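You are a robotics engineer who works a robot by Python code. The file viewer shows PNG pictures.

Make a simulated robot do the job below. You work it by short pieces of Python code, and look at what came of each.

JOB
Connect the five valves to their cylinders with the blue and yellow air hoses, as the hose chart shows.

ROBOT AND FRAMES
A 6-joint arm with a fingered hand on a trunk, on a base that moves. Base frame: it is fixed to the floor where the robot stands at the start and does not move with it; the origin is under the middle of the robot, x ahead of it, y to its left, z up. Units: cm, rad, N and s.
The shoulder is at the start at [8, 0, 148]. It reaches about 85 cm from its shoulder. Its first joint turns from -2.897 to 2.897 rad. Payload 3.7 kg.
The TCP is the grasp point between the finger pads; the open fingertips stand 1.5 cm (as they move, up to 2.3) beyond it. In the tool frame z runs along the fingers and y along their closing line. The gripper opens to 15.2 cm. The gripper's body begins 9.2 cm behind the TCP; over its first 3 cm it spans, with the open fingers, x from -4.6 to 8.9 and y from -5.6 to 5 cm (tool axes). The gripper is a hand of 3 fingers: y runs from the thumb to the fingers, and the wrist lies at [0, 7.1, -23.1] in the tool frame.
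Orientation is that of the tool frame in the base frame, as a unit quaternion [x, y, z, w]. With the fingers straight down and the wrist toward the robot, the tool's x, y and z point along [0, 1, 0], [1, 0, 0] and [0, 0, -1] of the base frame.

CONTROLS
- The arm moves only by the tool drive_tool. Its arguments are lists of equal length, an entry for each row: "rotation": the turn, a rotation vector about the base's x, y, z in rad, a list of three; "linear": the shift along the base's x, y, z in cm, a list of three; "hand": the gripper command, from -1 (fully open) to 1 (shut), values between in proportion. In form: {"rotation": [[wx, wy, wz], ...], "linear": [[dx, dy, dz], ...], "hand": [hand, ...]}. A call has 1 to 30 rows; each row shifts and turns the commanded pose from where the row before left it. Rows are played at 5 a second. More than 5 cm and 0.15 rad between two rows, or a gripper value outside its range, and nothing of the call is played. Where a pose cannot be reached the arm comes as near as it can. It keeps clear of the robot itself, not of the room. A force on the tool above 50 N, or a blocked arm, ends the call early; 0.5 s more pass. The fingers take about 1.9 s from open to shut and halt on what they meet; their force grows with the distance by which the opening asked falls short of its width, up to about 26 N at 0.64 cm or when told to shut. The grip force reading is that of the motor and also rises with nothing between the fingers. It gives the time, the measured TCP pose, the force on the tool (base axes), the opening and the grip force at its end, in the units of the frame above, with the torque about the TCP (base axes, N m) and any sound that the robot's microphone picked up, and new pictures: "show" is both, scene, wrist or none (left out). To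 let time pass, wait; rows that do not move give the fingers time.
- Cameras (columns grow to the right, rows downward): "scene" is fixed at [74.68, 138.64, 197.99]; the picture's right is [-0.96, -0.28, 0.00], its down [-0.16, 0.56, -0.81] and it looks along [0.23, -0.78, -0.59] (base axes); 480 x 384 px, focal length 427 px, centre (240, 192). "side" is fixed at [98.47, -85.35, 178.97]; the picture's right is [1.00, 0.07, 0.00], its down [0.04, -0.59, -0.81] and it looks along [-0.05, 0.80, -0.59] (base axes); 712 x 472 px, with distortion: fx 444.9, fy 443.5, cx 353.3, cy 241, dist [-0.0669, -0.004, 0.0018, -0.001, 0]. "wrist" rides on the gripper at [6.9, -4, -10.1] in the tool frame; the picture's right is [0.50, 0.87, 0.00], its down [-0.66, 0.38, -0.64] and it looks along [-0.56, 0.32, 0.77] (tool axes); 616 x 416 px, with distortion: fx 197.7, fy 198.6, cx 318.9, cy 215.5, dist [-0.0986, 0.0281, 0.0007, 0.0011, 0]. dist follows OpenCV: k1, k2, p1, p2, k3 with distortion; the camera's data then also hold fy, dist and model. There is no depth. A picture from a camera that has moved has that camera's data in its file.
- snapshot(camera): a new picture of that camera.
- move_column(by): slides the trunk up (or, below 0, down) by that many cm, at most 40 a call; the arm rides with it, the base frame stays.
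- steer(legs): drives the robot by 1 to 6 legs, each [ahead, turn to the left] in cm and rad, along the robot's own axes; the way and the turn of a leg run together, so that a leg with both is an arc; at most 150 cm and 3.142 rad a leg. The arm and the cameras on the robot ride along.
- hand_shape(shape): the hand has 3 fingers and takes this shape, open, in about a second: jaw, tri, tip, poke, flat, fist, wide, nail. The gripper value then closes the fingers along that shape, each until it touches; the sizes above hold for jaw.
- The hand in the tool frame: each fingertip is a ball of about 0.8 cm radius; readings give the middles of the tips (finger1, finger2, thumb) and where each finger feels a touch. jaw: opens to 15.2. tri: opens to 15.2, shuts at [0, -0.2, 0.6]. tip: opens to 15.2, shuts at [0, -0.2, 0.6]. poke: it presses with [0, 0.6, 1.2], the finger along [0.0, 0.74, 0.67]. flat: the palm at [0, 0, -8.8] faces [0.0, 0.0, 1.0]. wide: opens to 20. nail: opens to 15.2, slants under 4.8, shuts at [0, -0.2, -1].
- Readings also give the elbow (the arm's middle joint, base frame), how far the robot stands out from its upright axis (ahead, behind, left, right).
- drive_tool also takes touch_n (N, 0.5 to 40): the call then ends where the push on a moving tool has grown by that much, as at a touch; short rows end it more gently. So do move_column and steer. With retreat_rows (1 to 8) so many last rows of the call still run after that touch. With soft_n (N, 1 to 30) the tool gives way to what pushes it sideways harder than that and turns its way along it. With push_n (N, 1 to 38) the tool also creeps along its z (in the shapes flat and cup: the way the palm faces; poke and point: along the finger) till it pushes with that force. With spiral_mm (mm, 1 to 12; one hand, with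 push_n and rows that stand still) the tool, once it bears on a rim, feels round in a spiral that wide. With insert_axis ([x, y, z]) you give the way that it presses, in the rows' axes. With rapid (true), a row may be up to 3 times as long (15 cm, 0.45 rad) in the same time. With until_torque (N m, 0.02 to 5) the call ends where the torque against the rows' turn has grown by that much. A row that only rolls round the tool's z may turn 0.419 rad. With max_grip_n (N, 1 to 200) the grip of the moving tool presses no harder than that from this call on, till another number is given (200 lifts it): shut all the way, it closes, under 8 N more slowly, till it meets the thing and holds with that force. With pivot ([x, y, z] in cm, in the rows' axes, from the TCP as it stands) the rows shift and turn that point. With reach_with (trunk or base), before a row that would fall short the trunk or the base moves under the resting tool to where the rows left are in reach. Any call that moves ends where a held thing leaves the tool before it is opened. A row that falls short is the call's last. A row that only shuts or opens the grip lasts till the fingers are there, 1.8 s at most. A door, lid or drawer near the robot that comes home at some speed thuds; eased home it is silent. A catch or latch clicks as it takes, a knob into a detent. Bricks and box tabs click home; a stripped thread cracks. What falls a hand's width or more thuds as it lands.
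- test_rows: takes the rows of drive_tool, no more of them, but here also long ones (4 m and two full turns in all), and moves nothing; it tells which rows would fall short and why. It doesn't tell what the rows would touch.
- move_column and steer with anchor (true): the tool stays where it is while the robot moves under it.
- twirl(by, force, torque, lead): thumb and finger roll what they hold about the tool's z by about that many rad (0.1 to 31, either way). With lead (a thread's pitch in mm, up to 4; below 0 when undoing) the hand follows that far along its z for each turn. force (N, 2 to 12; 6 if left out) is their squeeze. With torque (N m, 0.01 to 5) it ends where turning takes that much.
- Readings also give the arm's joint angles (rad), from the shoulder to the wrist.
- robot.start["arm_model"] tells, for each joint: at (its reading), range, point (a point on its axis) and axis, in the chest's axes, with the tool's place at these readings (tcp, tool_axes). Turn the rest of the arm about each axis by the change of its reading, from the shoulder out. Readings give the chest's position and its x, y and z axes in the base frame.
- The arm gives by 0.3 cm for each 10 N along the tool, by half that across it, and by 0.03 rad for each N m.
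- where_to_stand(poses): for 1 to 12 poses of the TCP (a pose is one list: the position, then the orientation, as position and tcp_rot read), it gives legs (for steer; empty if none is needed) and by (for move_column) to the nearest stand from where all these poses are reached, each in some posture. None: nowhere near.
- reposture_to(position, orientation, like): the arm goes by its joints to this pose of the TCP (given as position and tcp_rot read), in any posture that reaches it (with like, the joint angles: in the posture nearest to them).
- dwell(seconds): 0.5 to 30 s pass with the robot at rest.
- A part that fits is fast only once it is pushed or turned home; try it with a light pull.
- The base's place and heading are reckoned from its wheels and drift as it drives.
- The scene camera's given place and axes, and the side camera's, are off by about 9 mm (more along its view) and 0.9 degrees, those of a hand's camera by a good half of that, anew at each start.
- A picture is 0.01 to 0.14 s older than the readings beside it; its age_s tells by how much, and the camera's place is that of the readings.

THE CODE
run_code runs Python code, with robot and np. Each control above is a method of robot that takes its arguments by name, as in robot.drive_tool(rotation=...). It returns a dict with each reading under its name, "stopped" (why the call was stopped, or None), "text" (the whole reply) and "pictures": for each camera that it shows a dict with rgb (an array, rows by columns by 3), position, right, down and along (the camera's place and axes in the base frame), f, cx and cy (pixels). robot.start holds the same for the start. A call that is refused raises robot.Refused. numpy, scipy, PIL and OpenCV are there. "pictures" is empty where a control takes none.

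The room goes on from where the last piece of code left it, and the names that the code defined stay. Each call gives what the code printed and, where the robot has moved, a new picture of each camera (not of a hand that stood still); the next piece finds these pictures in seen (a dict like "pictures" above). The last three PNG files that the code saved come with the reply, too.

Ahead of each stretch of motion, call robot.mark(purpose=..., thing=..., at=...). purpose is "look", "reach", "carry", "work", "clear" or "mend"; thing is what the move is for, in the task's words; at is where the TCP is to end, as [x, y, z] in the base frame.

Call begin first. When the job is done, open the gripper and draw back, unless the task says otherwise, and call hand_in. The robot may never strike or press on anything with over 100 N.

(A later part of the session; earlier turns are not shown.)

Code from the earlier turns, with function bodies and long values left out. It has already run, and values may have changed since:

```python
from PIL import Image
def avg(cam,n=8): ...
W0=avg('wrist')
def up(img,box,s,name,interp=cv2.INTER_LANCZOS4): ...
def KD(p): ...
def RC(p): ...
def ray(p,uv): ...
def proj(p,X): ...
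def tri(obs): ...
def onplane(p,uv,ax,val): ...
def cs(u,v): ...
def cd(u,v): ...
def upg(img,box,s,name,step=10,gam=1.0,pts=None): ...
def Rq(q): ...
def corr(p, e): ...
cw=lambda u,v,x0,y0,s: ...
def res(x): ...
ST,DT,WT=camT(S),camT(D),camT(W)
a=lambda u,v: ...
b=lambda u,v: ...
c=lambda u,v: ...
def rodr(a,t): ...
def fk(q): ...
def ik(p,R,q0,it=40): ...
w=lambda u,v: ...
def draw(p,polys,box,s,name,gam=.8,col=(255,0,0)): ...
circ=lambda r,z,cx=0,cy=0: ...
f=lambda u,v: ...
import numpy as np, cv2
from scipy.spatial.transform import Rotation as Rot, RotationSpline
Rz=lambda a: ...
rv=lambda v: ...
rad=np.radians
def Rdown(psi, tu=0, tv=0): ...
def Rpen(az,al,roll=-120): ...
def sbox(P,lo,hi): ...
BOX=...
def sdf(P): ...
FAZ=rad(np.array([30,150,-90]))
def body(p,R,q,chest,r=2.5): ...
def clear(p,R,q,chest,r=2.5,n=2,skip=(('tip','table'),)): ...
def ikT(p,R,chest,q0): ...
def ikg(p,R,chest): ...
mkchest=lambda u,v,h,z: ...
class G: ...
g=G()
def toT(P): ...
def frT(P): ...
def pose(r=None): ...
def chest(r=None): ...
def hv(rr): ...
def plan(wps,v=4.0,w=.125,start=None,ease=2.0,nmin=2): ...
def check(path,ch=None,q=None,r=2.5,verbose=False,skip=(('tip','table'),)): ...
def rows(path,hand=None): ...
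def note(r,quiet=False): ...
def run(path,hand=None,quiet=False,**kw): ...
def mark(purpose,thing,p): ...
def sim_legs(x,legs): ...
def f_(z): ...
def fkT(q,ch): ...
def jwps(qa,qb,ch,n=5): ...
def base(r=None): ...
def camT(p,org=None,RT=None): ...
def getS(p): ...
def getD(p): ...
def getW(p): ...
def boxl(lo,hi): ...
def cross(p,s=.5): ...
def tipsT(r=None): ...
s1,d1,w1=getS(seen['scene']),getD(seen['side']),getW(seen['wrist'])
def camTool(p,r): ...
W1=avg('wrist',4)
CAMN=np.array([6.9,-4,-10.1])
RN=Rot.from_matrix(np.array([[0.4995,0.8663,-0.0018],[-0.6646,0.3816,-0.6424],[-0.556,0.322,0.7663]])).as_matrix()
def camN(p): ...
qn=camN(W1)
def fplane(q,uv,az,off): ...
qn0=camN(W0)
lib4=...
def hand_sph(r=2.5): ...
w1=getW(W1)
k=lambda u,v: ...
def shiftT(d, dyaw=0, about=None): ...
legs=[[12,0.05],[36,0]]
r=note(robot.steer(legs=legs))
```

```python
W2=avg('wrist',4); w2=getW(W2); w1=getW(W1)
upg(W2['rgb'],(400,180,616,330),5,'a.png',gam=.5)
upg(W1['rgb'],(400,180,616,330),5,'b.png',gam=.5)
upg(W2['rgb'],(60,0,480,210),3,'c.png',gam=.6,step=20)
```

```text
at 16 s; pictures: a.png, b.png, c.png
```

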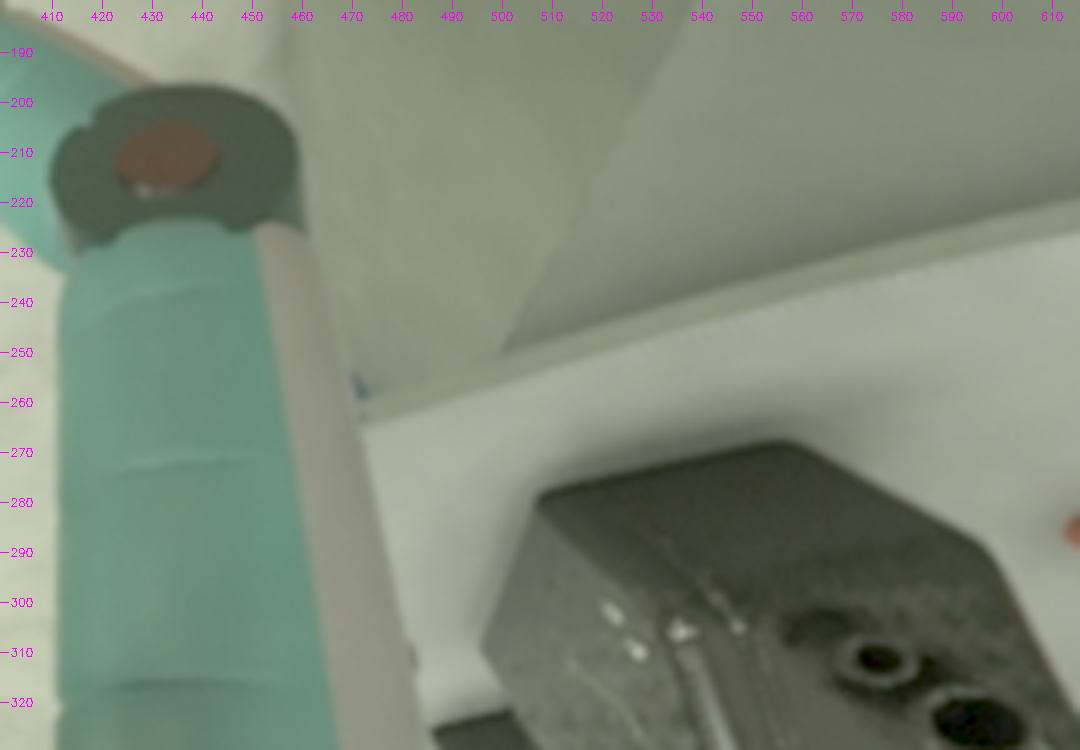

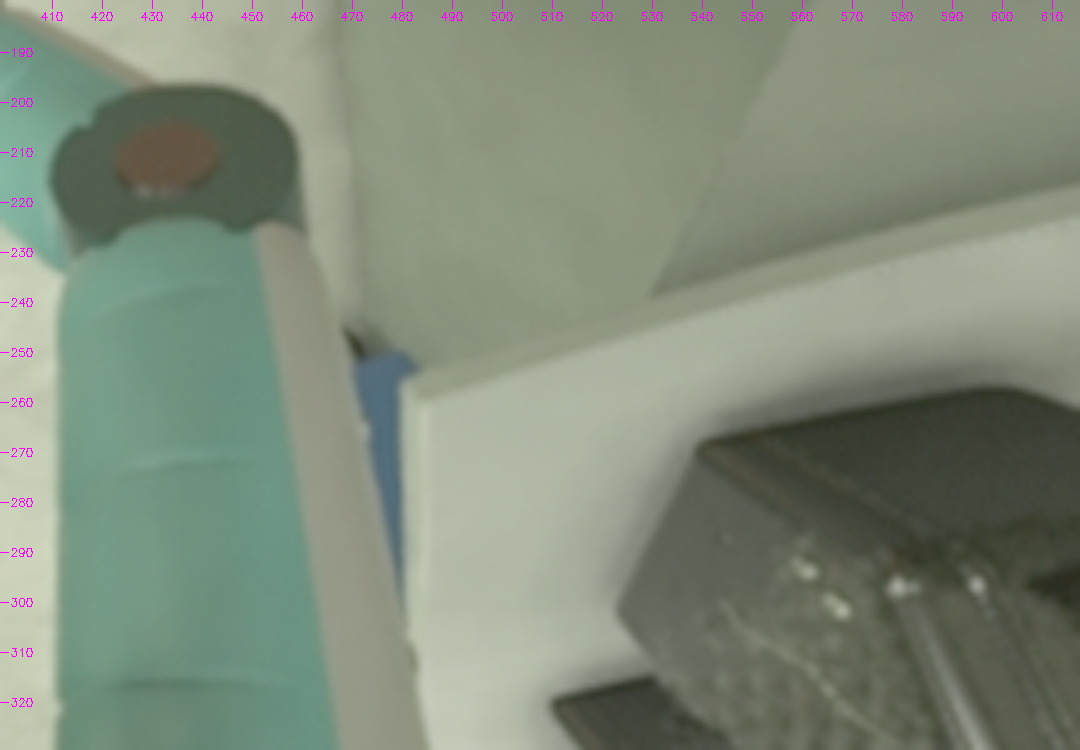

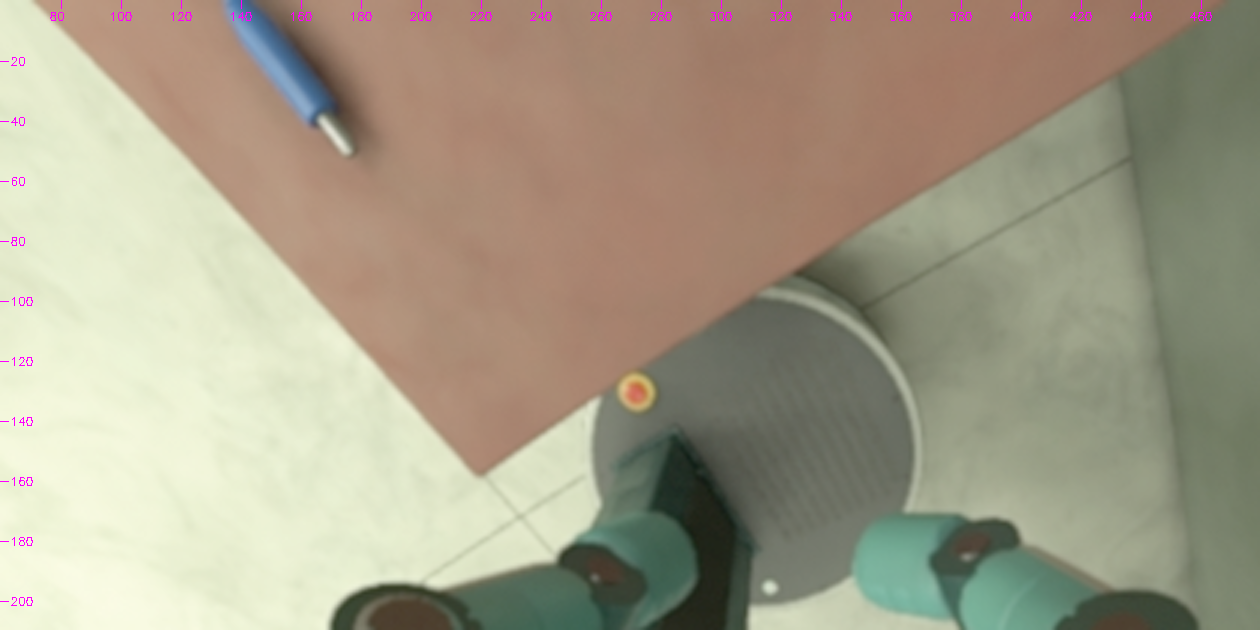

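```python
m=lambda u,v:cw(u,v,400,180,5)
print(tri([(w1,m(419,402)),(s1,cw(424,567,260,0,5))]))
for z in(87,88,89): print(z,onplane(w1,m(419,402),2,z),onplane(w2,np.array([m(365,427),m(1075,233)]),2,z).ravel(),onplane(s1,cw(424,567,260,0,5),2,z))
print('blk',tri([(w1,m(697,445)),(w2,m(538,497))]),tri([(w1,m(697,445)),(w2,m(538,497)),(s1,cw(360,517,260,0,5))]))
n=lambda u,v:cw(u,v,60,0,3)
print('corner',onplane(w2,n(480,476),2,82),'tip',onplane(w2,n(349,153),2,82.65),'wall',onplane(w2,np.array([n(1118,75),n(1160,330),n(1188,600)]),2,0).ravel())
print('edge',onplane(w2,np.array([n(800,268),n(1118,73)]),2,82).ravel())
print('column',onplane(w2,np.array([n(612,468),n(676,425),n(760,548)]),2,24).ravel())
legs=[[-8,-0.36],[8,0],[9,0.42],[15,0]]
tr=sim_legs(base(),legs); print(tr[::10],np.hypot(tr[20:,0]+45.3,tr[20:,1]+60.4).min())
```

```text
(array([ -22.34, -101.78,   91.32]), [2.8, 0.8])
87 [ -20.19 -109.18   87.  ] [ -16.88 -109.03   87.      7.1  -109.25   87.  ] [ -20.39 -111.92   87.  ]
88 [ -20.77 -107.26   88.  ] [ -17.41 -107.1    88.      5.61 -107.31   88.  ] [ -20.77 -109.79   88.  ]
89 [ -21.36 -105.34   89.  ] [ -17.93 -105.17   89.      4.12 -105.37   89.  ] [ -21.15 -107.67   89.  ]
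blk (array([ -12.05, -111.72,   90.88]), [0.1, 0.1]) (array([ -11.78, -112.58,   90.78]), [1.2, 1.4, 0.9])
corner [-49.63 -64.45  82.  ] tip [-43.63 -51.85  82.65] wall [  20.46  -74.33    0.     20.89 -112.93   -0.     19.   -179.38    0.  ]
edge [-30.23 -64.62  82.   -16.43 -64.62  82.  ]
column [ -69.19  -80.77   24.    -56.71  -80.34   24.    -56.53 -104.65   24.  ]
[[-50.92 -92.03  -0.  ]
 [-54.9  -91.66  -0.18]
 [-58.75 -90.59  -0.36]
 [-55.   -92.01  -0.36]
 [-51.26 -93.42  -0.36]
 [-46.92 -94.56  -0.15]
 [-42.43 -94.77   0.06]
 [-34.94 -94.33   0.06]
 [-27.46 -93.9    0.06]] 32.99686825556625
at 16 s; pictures: none, as the robot has not moved
```

```python
legs=[[-8,-0.42],[9,0],[9,0.52],[16,0]]
tr=sim_legs(base(),legs); print(tr[::20],np.hypot(tr[20:,0]+45.3,tr[20:,1]+60.4).min())
mark('mend','yellow hose behind the panel',[-11,-68,102])
r=note(robot.steer(legs=legs)); print(r['text']); print(base())
```

```text
[[-50.92 -92.03  -0.  ]
 [-58.68 -90.36  -0.42]
 [-50.47 -94.04  -0.42]
 [-41.69 -95.48   0.1 ]
 [-25.77 -93.9    0.1 ]] 32.81507350501732
t 21.2 stop None p [-10.78 -68.71 101.75] F [-0.38  0.44  0.4 ] w 4.07 gf 0.1 {'stops so far': 1}
time: 21.2
position: [91.84, -60.43, 101.75]
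tcp_rot: [0.975, 0.221, 0.001, -0.001]
force: [-0.3, 0.5, 0.4]
torque: [0.01, 0.0, -0.02]
grip_width: 4.07
finger_force: 0.1
shape: jaw
fingertips: [[2.45, 1.4, 0.63], [-2.48, 1.46, 0.6], [0.07, -2.9, 0.59]]
joint angles: [-0.963, -0.162, 0.0, 2.304, 0.63, -1.758, 2.25]
elbow: [79.61, -85.6, 113.95]
trunk travel left (down, up): [-84.0, 0.0]
robot x, y, heading: [72.71, -83.13, -0.08]
stands out: [26.8, 26.8, 33.8, 30.4]
chest position: [73.07, -83.05, 147.94]
chest axes: [[0.9968, -0.0795, -0.0018], [0.0795, 0.9968, 0.0], [0.0018, -0.0002, 1.0]]
stops so far: 1
[-25.41 -94.2    0.09]
at 21 s; pictures: scene, wrist, side
```

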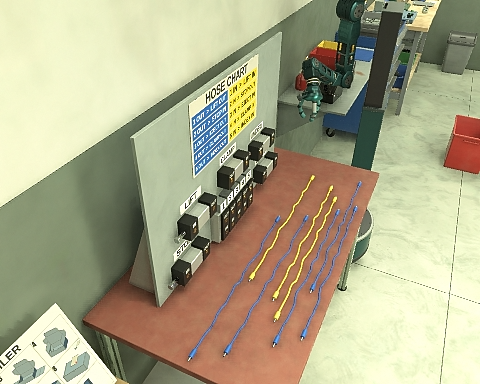

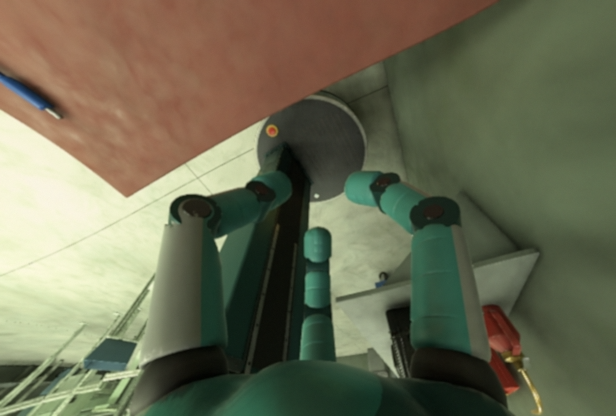

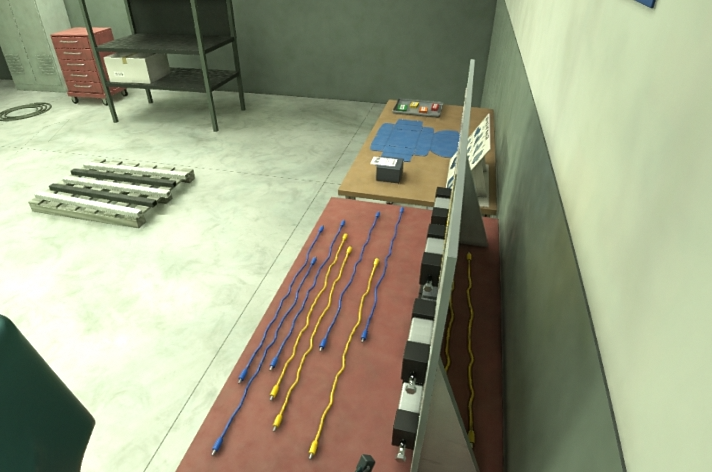

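```python
W3=avg('wrist',4); w3=getW(W3); S3=avg('scene',3)
upg(W3['rgb'],(290,220,560,380),5,'a.png',gam=.5)
upg(W3['rgb'],(0,0,520,230),2,'b.png',gam=.6,step=20)
draw(getS(S3),sum([cross(t) for t in tipsT()],[]),(280,30,400,150),8,'c.png')
```

```text
at 21 s; pictures: a.png, b.png, c.png
```

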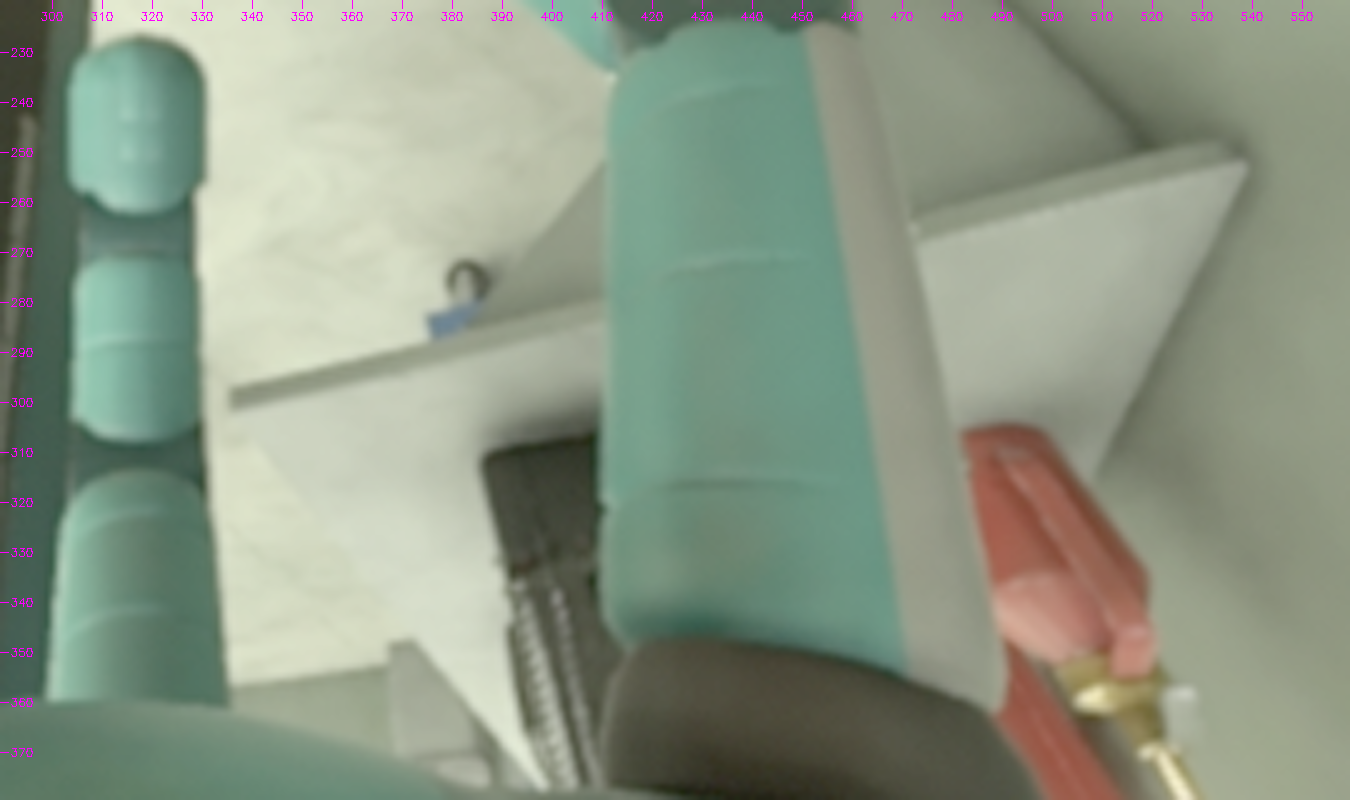

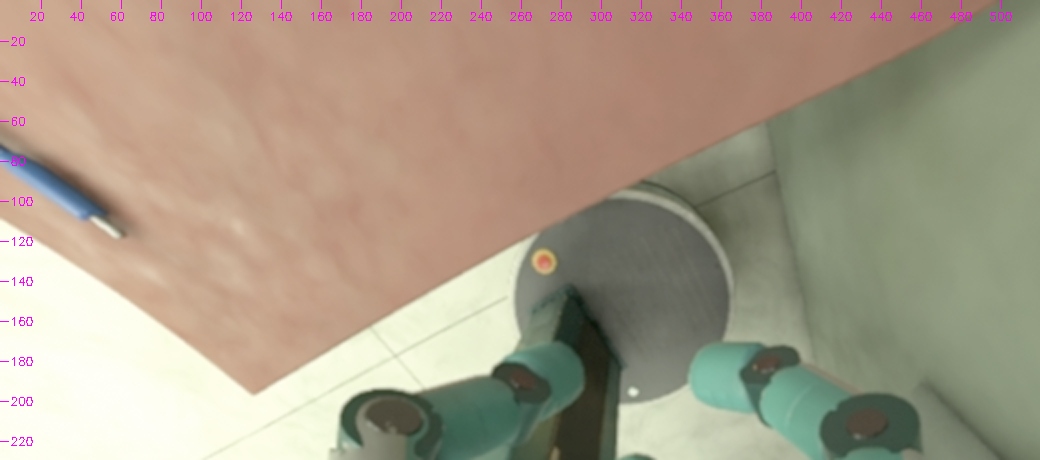

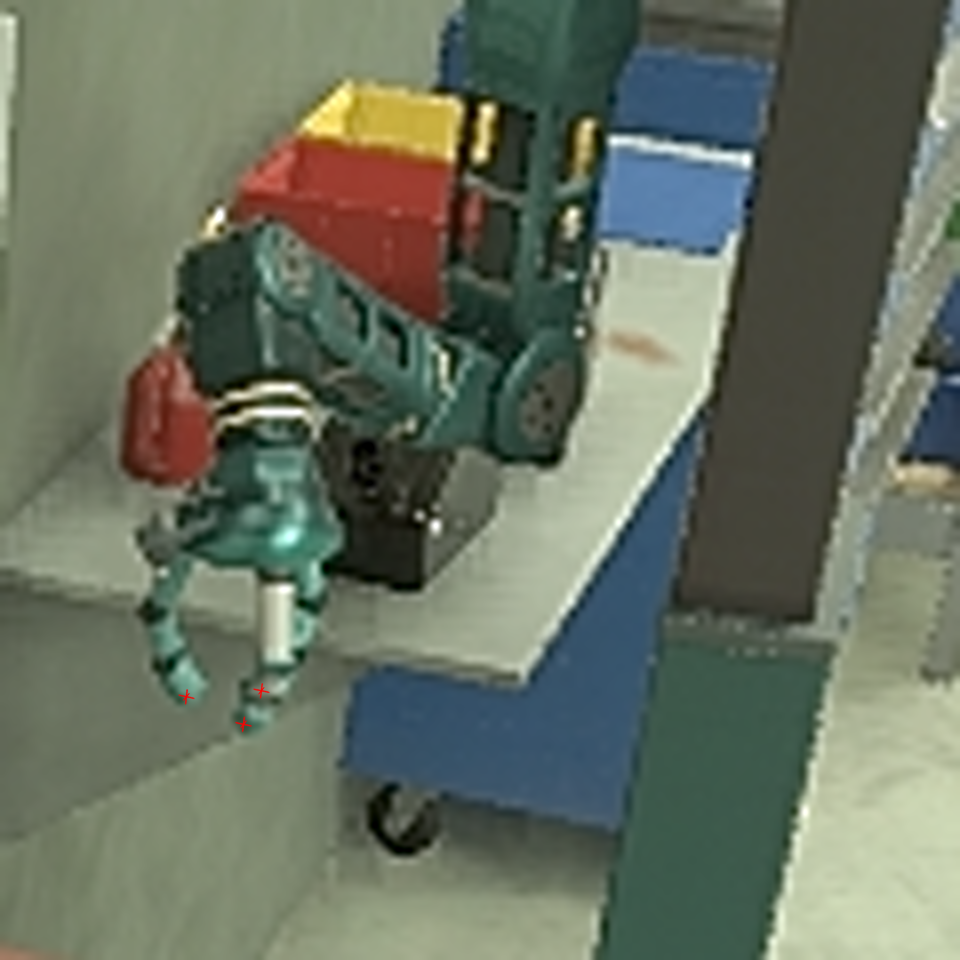

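```python
o=lambda u,v:cw(u,v,290,220,5)
Xs,er=tri([(w1,m(419,402)),(w3,o(231,410))]);print('shelf corner',Xs,er)
print('with scene',tri([(w1,m(419,402)),(w3,o(231,410)),(s1,cw(522,668,280,30,8))]))
print('blk',tri([(w1,m(697,445)),(w2,m(538,497)),(w3,o(482,457))]))
for z in(Xs[2],89,90): print('shelf at',z,onplane(w3,o(231,410),2,z),onplane(w3,o(1248,162),2,z))
print('corner',onplane(w3,k(253,394),2,82),tri([(w1,k(482,287)),(w2,n(480,476)),(w3,k(253,394))]),'tip',onplane(w3,k(122,236),2,82.65))
print('edge',onplane(w3,np.array([k(540,230),k(765,120),k(990,2)]),2,82).ravel())
print('wall',onplane(w3,np.array([k(767,125),k(778,200),k(808,335)]),2,0).ravel())
```

```text
shelf corner [ -21.73 -104.09   89.56] [0.5, 0.4]
with scene (array([ -21.8 , -104.23,   89.88]), [1.4, 2.0, 1.3])
blk (array([ -11.73, -112.51,   90.52]), [0.4, 0.2, 0.3])
shelf at 89.5612151595269 [ -21.68 -103.91   89.56] [  20.41 -104.46   89.56]
shelf at 89 [ -22.04 -104.99   89.  ] [  21.12 -105.55   89.  ]
shelf at 90 [ -21.4  -103.07   90.  ] [  19.85 -103.61   90.  ]
corner [-48.97 -64.61  82.  ] (array([-50.35, -64.67,  81.  ]), [0.5, 0.7, 0.2]) tip [-42.99 -52.18  82.65]
edge [-16.05 -64.71  82.    -0.03 -64.78  82.    12.22 -64.65  82.  ]
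wall [  20.84  -74.7     0.     19.63  -91.59    0.     20.29 -133.08    0.  ]
at 21 s; pictures: none, as the robot has not moved
```

```python
WALL=19.9; BOX['shelf']=([-21.8,-240,87],[20,-103,90.5]); BOX['shelfstuff']=([-13,-200,90],[20,-111,108])
import itertools
def best(ch_,P,psis=(-75,-60,-45),tus=range(-12,22,3),tvs=(-10,-5,0,5),zs=(120,126,132)):
    out=[]
    for z in zs:
        ch=mkchest(*ch_,z); q0=np.array([-1.2,.8,0,.7,.6,-1.1,2.2])
        for psi,tu,tv in itertools.product(psis,tus,tvs):
            R=Rdown(psi,tu,tv); c=clear(np.array(P),R,None,ch,2.6,n=1,skip=(('tip','table'),('fing','table')))
            if c[0][0]<-.5: continue
            q,e=ikT(P,R,ch,q0)
            if e>.05 or q[3]<.3: continue
            c=clear(np.array(P),R,q,ch,2.6,n=3,skip=(('tip','table'),('fing','table')))
            out.append((c[0][0],z,psi,tu,tv,round(q[3],2),c))
    out.sort(key=lambda t:-t[0]); return out[:3]
for stand in((-17,-93,3),(-10,-91.4,0)):
    for nm,P in(('Y5',[12.4,-33.6,83.5]),('Y4',[5.2,-35,83.6]),('Y4far',[5.2,-30,83.6])):
        print(stand,nm); [print('   ',x) for x in best(stand,P)]
```

```text
(-17, -93, 3) Y5
    (0.5, 120, -60, -3, -10, np.float64(1.01), [(0.5, 'fore', 'brace'), (0.5, 'wrist', 'wall'), (1.3, 'fing', 'wall')])
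    (0.5, 126, -60, -3, -10, np.float64(0.82), [(0.5, 'wrist', 'wall'), (0.9, 'fore', 'brace'), (1.3, 'fing', 'wall')])
    (0.5, 126, -60, -3, -5, np.float64(0.63), [(0.5, 'wrist', 'wall'), (0.6, 'fore', 'brace'), (1.3, 'fing', 'wall')])
(-17, -93, 3) Y4
    (0.3, 120, -75, 21, -10, np.float64(1.08), [(0.3, 'flange', 'brace'), (0.4, 'wrist', 'wall'), (0.5, 'fing', 'panel')])
    (0.3, 126, -75, 21, -10, np.float64(0.89), [(0.3, 'flange', 'brace'), (0.4, 'wrist', 'wall'), (0.5, 'fing', 'panel')])
    (0.3, 132, -75, 18, -5, np.float64(0.32), [(0.3, 'fing', 'panel'), (0.7, 'fore', 'brace'), (0.8, 'tip', 'panel')])
(-17, -93, 3) Y4far
    (-0.4, 120, -60, 18, -10, np.float64(0.38), [(-0.4, 'fore', 'brace'), (-0.2, 'wrist', 'wall'), (1.2, 'fing', 'panel')])
    (-0.6, 120, -75, 21, -10, np.float64(0.6), [(-0.6, 'fore', 'brace'), (0.4, 'wrist', 'wall'), (0.5, 'fing', 'panel')])
    (-1.1, 120, -60, 15, -10, np.float64(0.56), [(-1.1, 'fore', 'brace'), (0.9, 'wrist', 'wall'), (1.0, 'fing', 'panel')])
(-10, -91.4, 0) Y5
    (0.6, 132, -60, -6, -10, np.float64(0.96), [(0.6, 'fore', 'brace'), (1.1, 'wrist', 'brace'), (1.6, 'fing', 'wall')])
    (0.6, 132, -60, -3, 0, np.float64(0.56), [(0.6, 'wrist', 'wall'), (1.3, 'fore', 'brace'), (1.3, 'fing', 'wall')])
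    (0.6, 132, -45, -9, -10, np.float64(0.88), [(0.6, 'fore', 'brace'), (1.5, 'wrist', 'wall'), (1.7, 'wrist', 'brace')])
(-10, -91.4, 0) Y4
    (0.8, 132, -60, 15, -5, np.float64(0.83), [(0.8, 'wrist', 'wall'), (1.0, 'fore', 'brace'), (1.1, 'fing', 'panel')])
    (0.7, 132, -60, 15, 0, np.float64(0.65), [(0.7, 'wrist', 'wall'), (0.8, 'fore', 'brace'), (1.1, 'fing', 'panel')])
    (0.5, 126, -60, 15, -5, np.float64(1.08), [(0.5, 'fore', 'brace'), (0.8, 'wrist', 'wall'), (1.1, 'fing', 'panel')])
(-10, -91.4, 0) Y4far
    (0.1, 126, -75, 21, -10, np.float64(0.81), [(0.1, 'fore', 'brace'), (0.4, 'wrist', 'wall'), (0.5, 'fing', 'panel')])
    (0.0, 126, -75, 21, -5, np.float64(0.61), [(0.0, 'fore', 'brace'), (0.2, 'wrist', 'wall'), (0.5, 'fing', 'panel')])
    (-0.0, 132, -75, 18, -10, np.float64(0.45), [(-0.0, 'fore', 'brace'), (0.2, 'fing', 'panel'), (0.8, 'tip', 'panel')])
at 21 s; pictures: none, as the robot has not moved
```

```python
legs=[[4,0.24],[4.7,-0.33]]
tr=sim_legs(base(),legs); cor=tr[:,:2]+np.c_[-6.2*np.cos(tr[:,2])+11.5*np.sin(tr[:,2]),-6.2*np.sin(tr[:,2])-11.5*np.cos(tr[:,2])]; print(tr[-1],cor[:,0].max())
mark('reach','yellow hose behind the panel',[12.4,-33.6,83.4])
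r=note(robot.steer(legs=legs)); print(base())
path=plan([([8,-60,113],Rdown(-60)),([10.3,-48,114],Rdown(-60)),([10.5,-37,113],Rdown(-60)),([11,-34,104],Rdown(-60,-1,-3))]); check(path,r=2.9,verbose=True)
```

```text
[-16.9  -92.59   0.  ] -23.073611261950333
t 23.8 stop None p [ -0.22 -68.57 101.78] F [-0.13  0.18  0.5 ] w 4.07 gf 0.0 {'stops so far': 1}
[-17.32 -92.68   0.  ]
0 [ -0.22 -68.57 101.78] [-0.96 -0.16  0.    2.3   0.63 -1.76  2.25] 0.0 [(9.6, 'cam', 'panel'), (11.8, 'upper', 'shelfstuff')]
1 [  0.42 -68.3  102.75] [-0.95 -0.13  0.    2.31  0.65 -1.8   2.26] 0.0 [(9.5, 'cam', 'panel'), (11.4, 'wrist', 'wall')]
2 [  2.24 -67.28 105.52] [-0.91 -0.03  0.    2.33  0.68 -1.91  2.32] 0.0 [(9.1, 'cam', 'panel'), (9.6, 'wrist', 'wall')]
3 [  4.42 -65.49 108.75] [-0.88  0.11  0.    2.31  0.73 -2.01  2.39] 0.17 [(7.4, 'wrist', 'wall'), (8.9, 'cam', 'panel')]
4 [  6.24 -63.3  111.25] [-0.88  0.24  0.    2.25  0.75 -2.01  2.44] 1.94 [(5.5, 'wrist', 'wall'), (7.0, 'fore', 'wall')]
5 [  7.65 -60.84 112.76] [-0.9   0.33  0.    2.17  0.75 -2.01  2.46] 2.08 [(4.1, 'wrist', 'wall'), (5.6, 'fore', 'wall')]
6 [  8.67 -57.95 113.34] [-0.93  0.41  0.    2.06  0.72 -2.01  2.45] 0.83 [(3.1, 'wrist', 'wall'), (4.2, 'fing', 'panel')]
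7 [  9.55 -54.23 113.73] [-0.96  0.5   0.    1.92  0.68 -1.97  2.43] 0.0 [(2.2, 'wrist', 'wall'), (3.7, 'fore', 'wall')]
8 [ 10.15 -50.19 113.96] [-1.01  0.58  0.    1.75  0.64 -1.89  2.4 ] 0.0 [(1.6, 'wrist', 'wall'), (3.2, 'fing', 'wall')]
9 [ 10.35 -46.26 113.98] [-1.05  0.67  0.    1.58  0.61 -1.8   2.38] 0.0 [(1.4, 'wrist', 'wall'), (3.0, 'fing', 'wall')]
10 [ 10.41 -41.9  113.74] [-1.09  0.77  0.    1.36  0.58 -1.68  2.34] 0.01 [(1.3, 'wrist', 'wall'), (2.9, 'fing', 'wall')]
11 [ 10.46 -38.17 113.29] [-1.12  0.87  0.    1.12  0.56 -1.56  2.29] 0.01 [(1.3, 'wrist', 'wall'), (2.8, 'fing', 'wall')]
12 [ 10.57 -36.1  112.24] [-1.14  0.94  0.    0.95  0.56 -1.45  2.24] 0.01 [(1.2, 'wrist', 'wall'), (2.7, 'fing', 'wall')]
13 [ 10.76 -34.62 108.83] [-1.14  0.97  0.    0.75  0.58 -1.29  2.14] 0.0 [(1.2, 'wrist', 'wall'), (2.6, 'fing', 'wall')]
14 [ 10.94 -34.04 105.26] [-1.14  0.99  0.    0.55  0.62 -1.13  2.03] 0.0 [(1.2, 'wrist', 'wall'), (2.4, 'fing', 'wall')]
15 [ 11. -34. 104.] [-1.14  1.01  0.    0.47  0.65 -1.07  1.97] 0.0 [(1.2, 'wrist', 'wall'), (2.4, 'fing', 'wall')]
rows 15 ikerr 2.08 dq 0.24 jmargin 0.00 q_end [-1.14  1.01  0.    0.47  0.65 -1.07  1.97] [(1.2, 'wrist', 'wall', 12), (2.4, 'fing', 'wall', 14), (2.8, 'fore', 'wall', 12)]
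at 24 s; pictures: scene, wrist, side
```

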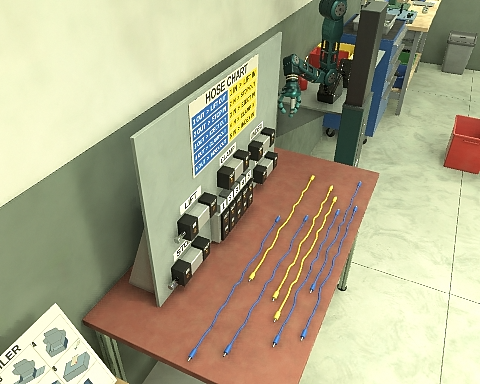

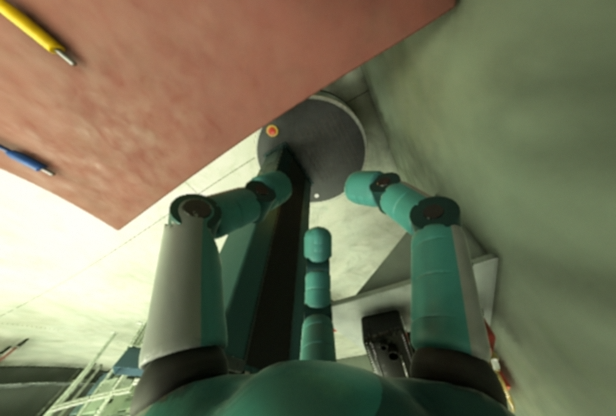

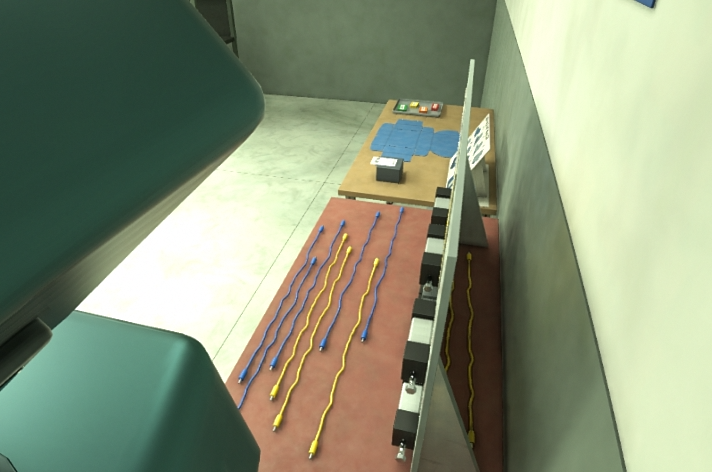

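```python
W4=avg('wrist',4); w4=getW(W4); r4=g.r
print(camTool(W4,g.r)['position'],camTool(W3,g.log[-2])['position'],camTool(W2,g.log[-3])['position'])
upg(W4['rgb'],(0,0,520,300),2,'a.png',gam=.6,step=20)
upg(W4['rgb'],(400,0,500,60),8,'b.png',gam=.5)
print('corner',onplane(w4,(118,229),2,82),'back',onplane(w4,(456,6),2,82),'tipB',onplane(w4,(52,174),2,82.65),'tipY',onplane(w4,(74,64),2,82.65))
print('Y3R tip D',onplane(DT,cd(522,1152),2,82.65))
```

```text
[ 6.84 -3.94 -9.9 ] [ 6.75 -4.   -9.99] [  7.05  -3.94 -10.05]
corner [-48.41 -64.52  82.  ] back [ 19.51 -64.91  82.  ] tipB [-42.84 -52.04  82.65] tipY [-21.79 -47.49  82.65]
Y3R tip D [-22.23 -47.18  82.65]
at 24 s; pictures: a.png, b.png
```

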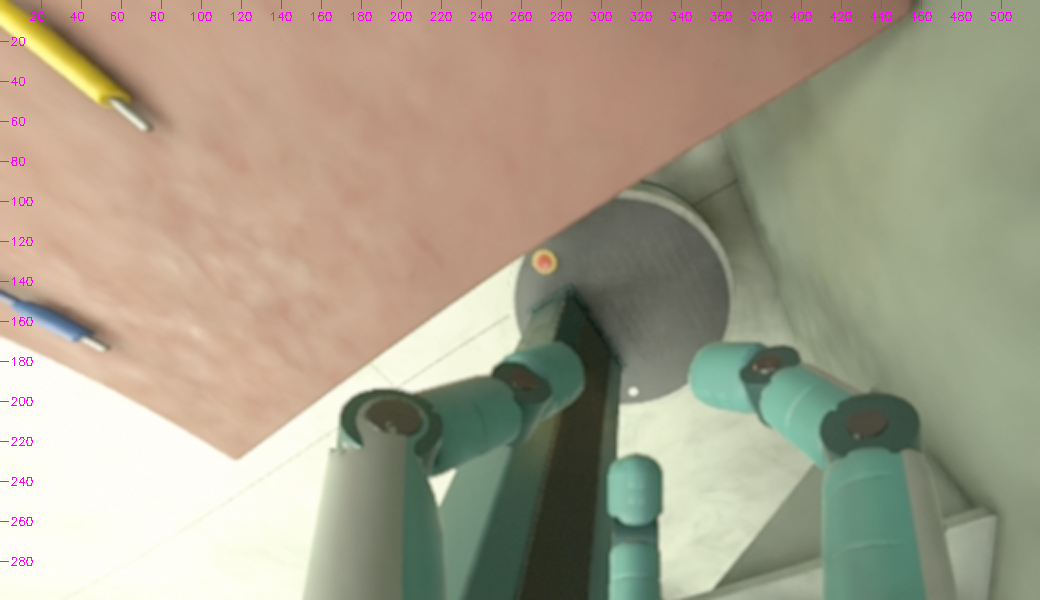

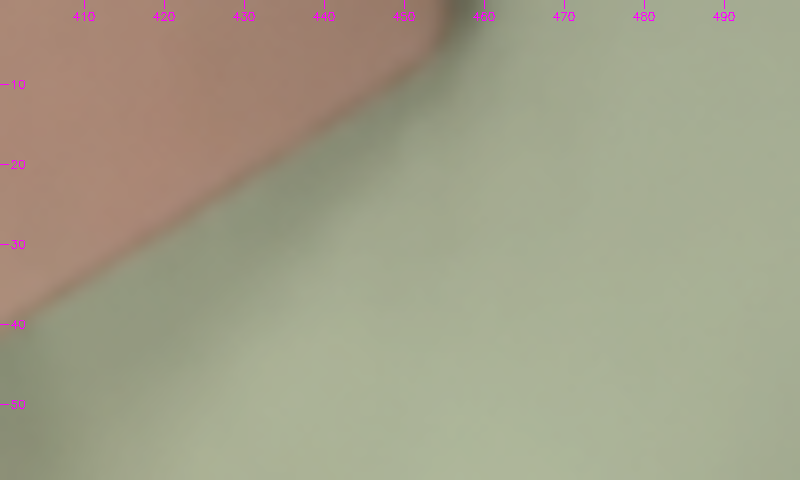

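```python
WALL=20.0
path=plan([([6,-62,108],Rdown(-60,0,-3)),([9.6,-54,112],Rdown(-60,0,-4)),([10.2,-46,113],Rdown(-60,-1,-4)),([10.3,-37,112],Rdown(-60,-1,-4)),([10.8,-34,104.5],Rdown(-60,-2,-5))],v=3); check(path,r=2.9)
if g.ok:
    run(path); print(g.r['joint angles'],chest()[0])
    W5=avg('wrist',4); D5=avg('side',3); r5=g.r
    def brace(v): return [[1.5,v,121.3],[15.9,v,82],[1.5,v,82],[1.5,v,121.3]]
    env=[brace(-44),brace(-46),[[19.7,-65,82],[19.7,0,82]],[[1.5,0,82],[1.5,-50.2,82],[1.5,-50.2,146]]]+cross([12.41,-33.6,82.7])
    draw(getW(W5),env,(0,0,616,416),2,'a.png',gam=.5)
    draw(getD(D5),env+sum([cross(t) for t in tipsT()],[]),(400,250,560,472),4,'b.png',gam=.6)
```

```text
rows 18 ikerr 0.01 dq 0.17 jmargin 0.09 q_end [-1.15  0.92  0.    0.67  0.62 -1.13  2.03] [(1.8, 'wrist', 'wall', 18), (2.7, 'fing', 'brace', 13), (2.7, 'tip', 'brace', 10)]
t 27.7 stop None p [ 10.99 -33.99 104.59] F [ 0.06  0.21 -0.3 ] w 4.07 gf 0.1 {"joints allow a turn about the tool's z of": [0.698, -0.175], 'stops so far': 1}
   off target [0.19 0.01 0.09] ang 0.002
[-1.145, 0.918, 0.0, 0.679, 0.62, -1.131, 2.032] [-17.09 -92.74 147.99]
at 28 s; pictures: scene, wrist, side, a.png, b.png
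```

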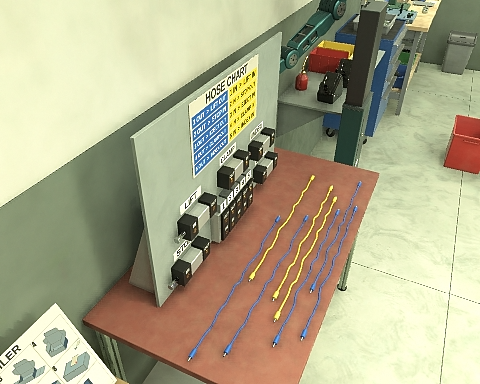

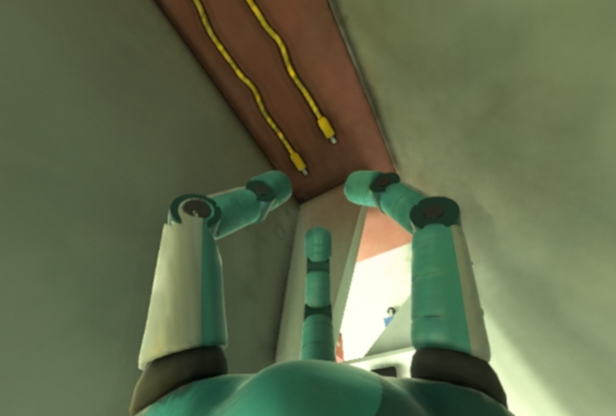

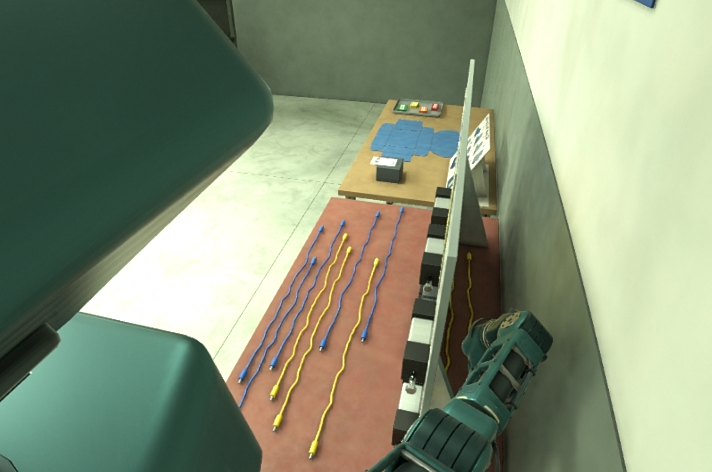

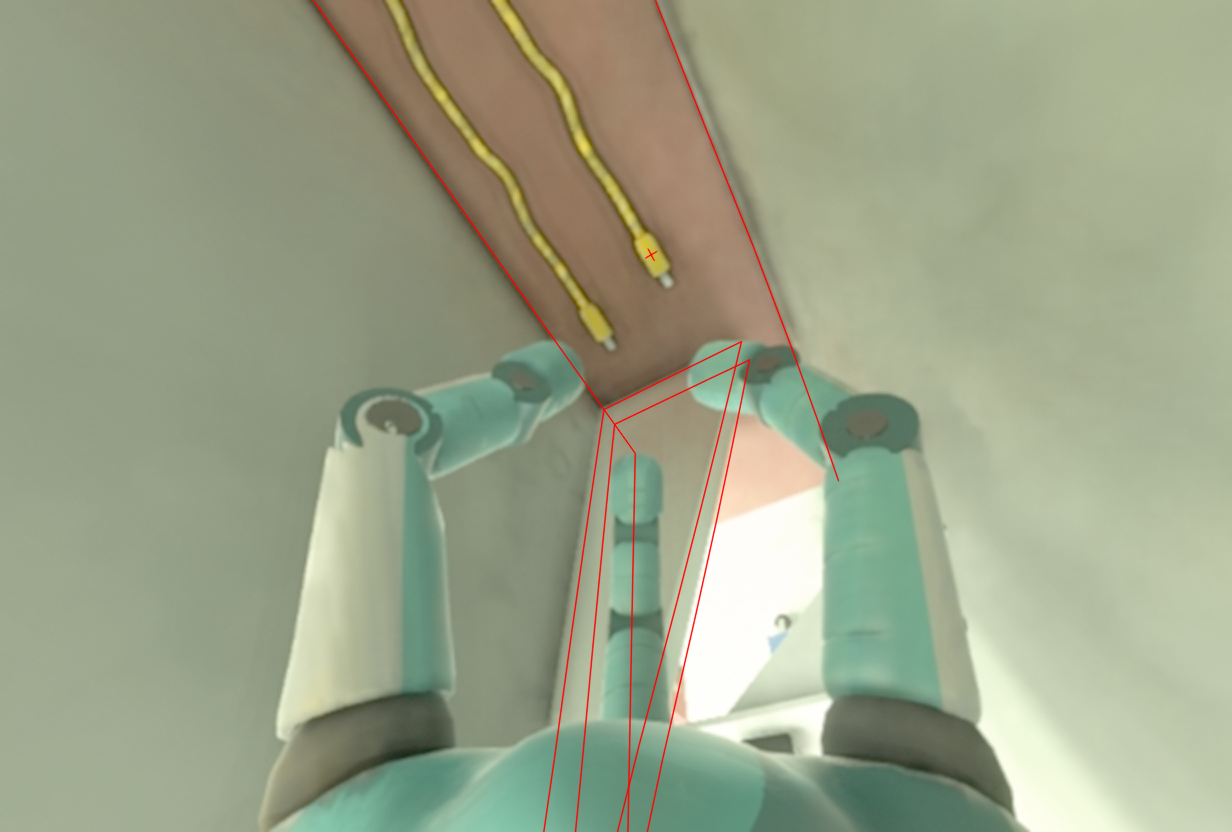

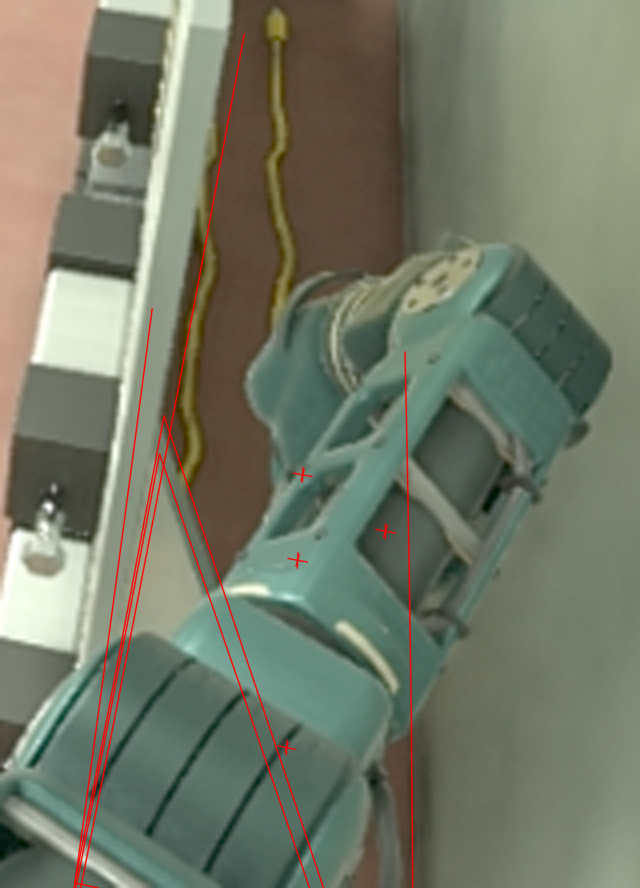

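```python
w5=getW(W5)
upg(W5['rgb'],(280,100,360,190),10,'a.png',gam=.6)
from scipy.ndimage import map_coordinates
def ortho(cam,c,z,half=5,ppc=50,name=None,gam=.7,az=0,hv_=None):
    # top view: picture up = direction az (deg from +u), picture left = az+90
    hv_=hv_ or half
    a=np.linspace(half,-half,int(2*half*ppc)+1); b=np.linspace(hv_,-hv_,int(2*hv_*ppc)+1)
    A,B=np.meshgrid(a,b,indexing='ij'); ca,sa=np.cos(rad(az)),np.sin(rad(az))
    P=np.stack([c[0]+A*ca-B*sa,c[1]+A*sa+B*ca,np.full_like(A,z)],-1)
    uv=fproj(cam,P).astype(np.float32)
    im=cv2.remap((255*(cam['rgb']/255.)**gam).astype(np.uint8),uv[...,0],uv[...,1],cv2.INTER_CUBIC)
    if name: Image.fromarray(im).save(name)
    return im
def fproj(cam,P):
    K,d=KD(cam); X=(P-cam['position'])@RC(cam).T; z=np.maximum(X[...,2],1e-3); x=X[...,0]/z;y=X[...,1]/z;r2=np.minimum(x*x+y*y,9)
    f=1+d[0]*r2+d[1]*r2*r2
    return np.stack([K[0,0]*(x*f+2*d[2]*x*y+d[3]*(r2+2*x*x))+K[0,2],K[1,1]*(y*f+d[2]*(r2+2*y*y)+2*d[3]*x*y)+K[1,2]],-1)
im=ortho(w5,[10,-35],82.3,half=11,hv_=11,ppc=40,gam=.6)
for i in range(0,23,2):
    cv2.putText(im,str(21-i),(2,i*40+4),0,.4,(255,0,255));cv2.putText(im,str(-24-i),(i*40-12,12),0,.4,(255,0,255))
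    for j in range(0,23,2): cv2.circle(im,(j*40,i*40),1,(255,0,255))
Image.fromarray(im).save('b.png')
```

```text
at 28 s; pictures: a.png, b.png
```

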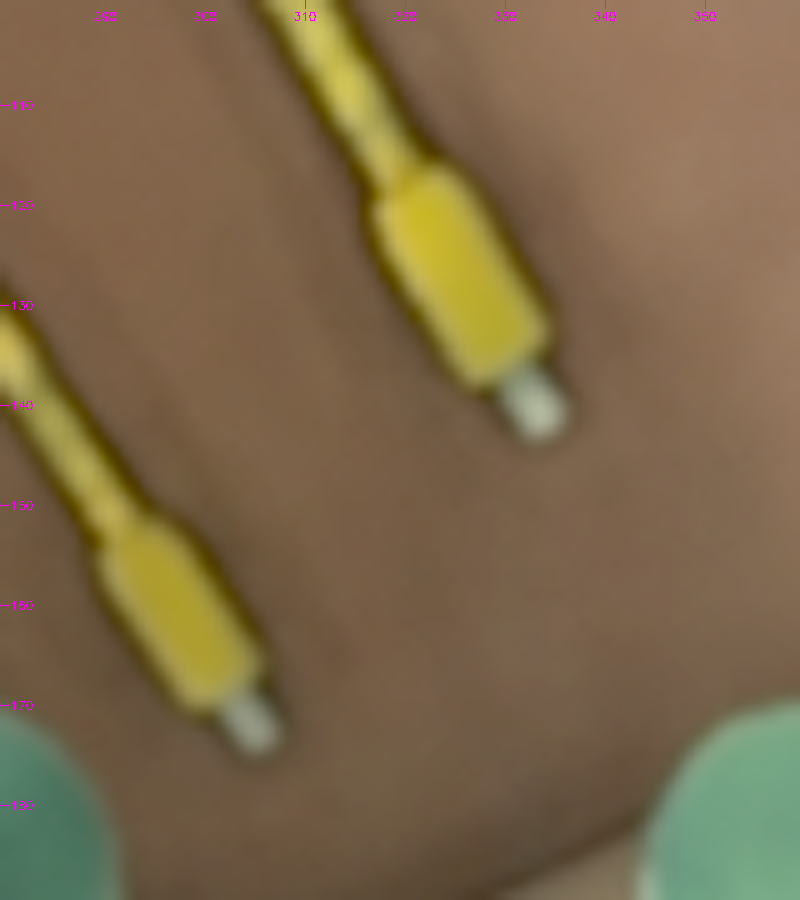

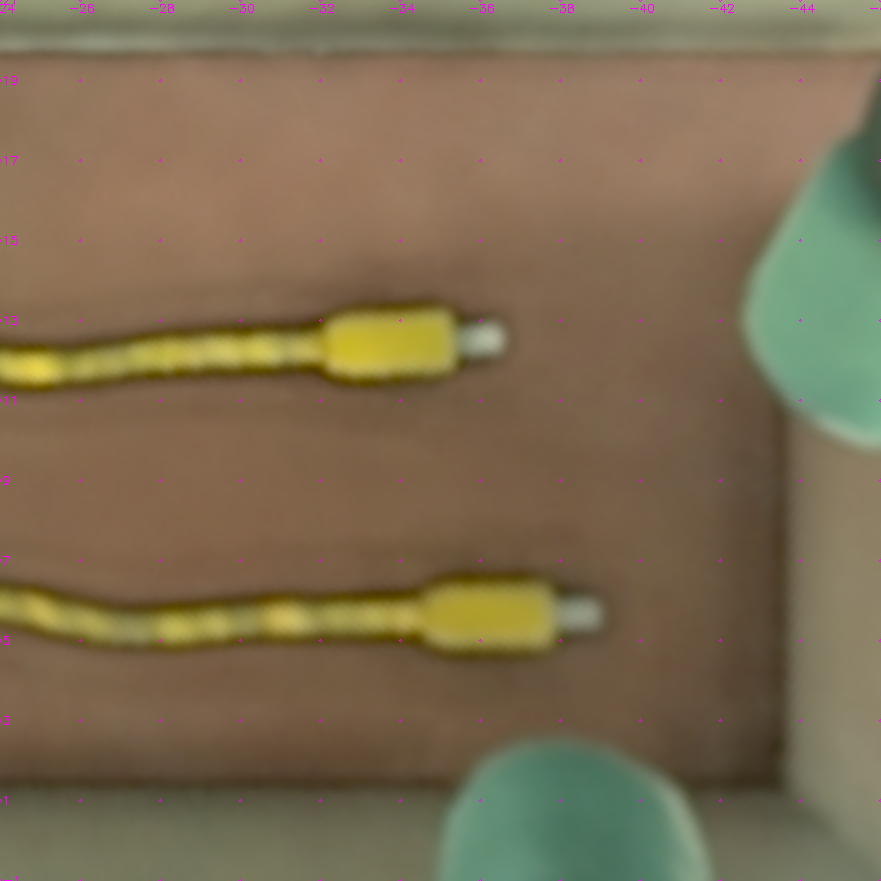

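```python
bb=base(); stand=(bb[0],bb[1],np.degrees(bb[2])); print(stand)
for nm,P,tus in(('Y5',[11.8,-33.2,83.2],(-6,-4,-2,0,2)),('Y4',[5.3,-35.8,83.5],(10,12,14,16,18))):
    out=[]
    for z in(124,127,130,133):
        ch=mkchest(*stand,z)
        for psi,tu,tv in itertools.product((-66,-60,-54),tus,(-10,-7,-4,0)):
            R=Rdown(psi,tu,tv); q,e=ikT(P,R,ch,[-1.2,.8,0,.7,.6,-1.1,2.2])
            if e>.05 or q[3]<.42: continue
            c=clear(np.array(P),R,q,ch,2.9,n=3,skip=(('tip','table'),('fing','table'))); out.append((c[0][0],z,psi,tu,tv,round(float(q[3]),2),c))
    out.sort(key=lambda t:-t[0]); print(nm); [print('  ',x) for x in out[:7]]
```

```text
(np.float64(-17.090065664051945), np.float64(-92.74051876337244), np.float64(0.03761775272880971))
Y5
   (0.8, 130, -60, -2, -10, 0.47, [(0.8, 'wrist', 'wall'), (0.9, 'fore', 'brace'), (1.8, 'fing', 'wall')])
   (0.7, 127, -66, 0, -10, 0.72, [(0.7, 'wrist', 'wall'), (0.7, 'fore', 'brace'), (1.5, 'cam', 'wall')])
   (0.7, 130, -66, 0, -10, 0.51, [(0.7, 'wrist', 'wall'), (1.0, 'fore', 'brace'), (1.5, 'cam', 'wall')])
   (0.6, 127, -60, -2, -10, 0.7, [(0.6, 'fore', 'brace'), (0.8, 'wrist', 'wall'), (1.8, 'fing', 'wall')])
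   (0.5, 124, -66, 0, -10, 0.85, [(0.5, 'fore', 'brace'), (0.7, 'wrist', 'wall'), (1.5, 'cam', 'wall')])
   (0.5, 127, -66, 0, -7, 0.6, [(0.5, 'fore', 'brace'), (0.7, 'wrist', 'wall'), (1.5, 'cam', 'wall')])
   (0.5, 130, -66, -2, -10, 0.58, [(0.5, 'fore', 'brace'), (1.3, 'wrist', 'brace'), (1.5, 'wrist', 'wall')])
Y4
   (0.7, 130, -66, 16, -4, 0.54, [(0.7, 'fing', 'panel'), (0.8, 'fore', 'brace'), (1.0, 'wrist', 'wall')])
   (0.6, 130, -60, 14, -4, 0.5, [(0.6, 'fore', 'brace'), (1.0, 'fing', 'panel'), (1.1, 'flange', 'brace')])
   (0.5, 127, -66, 16, -4, 0.74, [(0.5, 'fore', 'brace'), (0.7, 'fing', 'panel'), (1.0, 'wrist', 'wall')])
   (0.5, 127, -54, 14, -4, 0.62, [(0.5, 'wrist', 'wall'), (0.6, 'fing', 'panel'), (0.6, 'fore', 'brace')])
   (0.4, 124, -66, 18, -7, 0.91, [(0.4, 'wrist', 'wall'), (0.4, 'flange', 'brace'), (0.8, 'fing', 'panel')])
   (0.4, 124, -60, 16, -7, 0.9, [(0.4, 'flange', 'brace'), (0.4, 'wrist', 'wall'), (1.0, 'fore', 'brace')])
   (0.4, 124, -60, 16, -4, 0.81, [(0.4, 'wrist', 'wall'), (0.6, 'fore', 'brace'), (1.2, 'fing', 'panel')])
at 28 s; pictures: none, as the robot has not moved
```

```python
p,R=pose(); c,Rc=chest(); q=np.array(g.r['joint angles'])
for dz in(-12,-15,-16.5,-18): print(dz,clear(p+[0,0,dz],R,q,(c+[0,0,dz],Rc),2.9,n=3))
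r=note(robot.move_column(by=-17)); print(chest()[0],r['joint angles'])
W6=avg('wrist',4); w6=getW(W6); r6=g.r
print(camTool(W6,g.r)['position'],camTool(W5,r5)['position'])
draw(w6,env,(0,0,616,416),2,'a.png',gam=.5)
```

```text
-12 [(1.7, 'wrist', 'wall'), (2.6, 'fing', 'wall'), (3.0, 'fore', 'brace')]
-15 [(1.7, 'wrist', 'wall'), (1.9, 'fore', 'brace'), (2.6, 'fing', 'wall')]
-16.5 [(1.4, 'fore', 'brace'), (1.7, 'wrist', 'wall'), (2.6, 'fing', 'wall')]
-18 [(0.9, 'fore', 'brace'), (1.7, 'wrist', 'wall'), (2.6, 'fing', 'wall')]
t 30.1 stop None p [ 10.95 -34.06  87.65] F [ 0.37 -0.95  0.8 ] w 4.07 gf 0.0 {'stops so far': 1}
[-17.17 -92.61 131.16] [-1.145, 0.913, 0.0, 0.682, 0.62, -1.129, 2.03]
[ 6.8  -3.89 -9.95] [ 6.72 -3.88 -9.99]
at 30 s; pictures: scene, wrist, side, a.png
```

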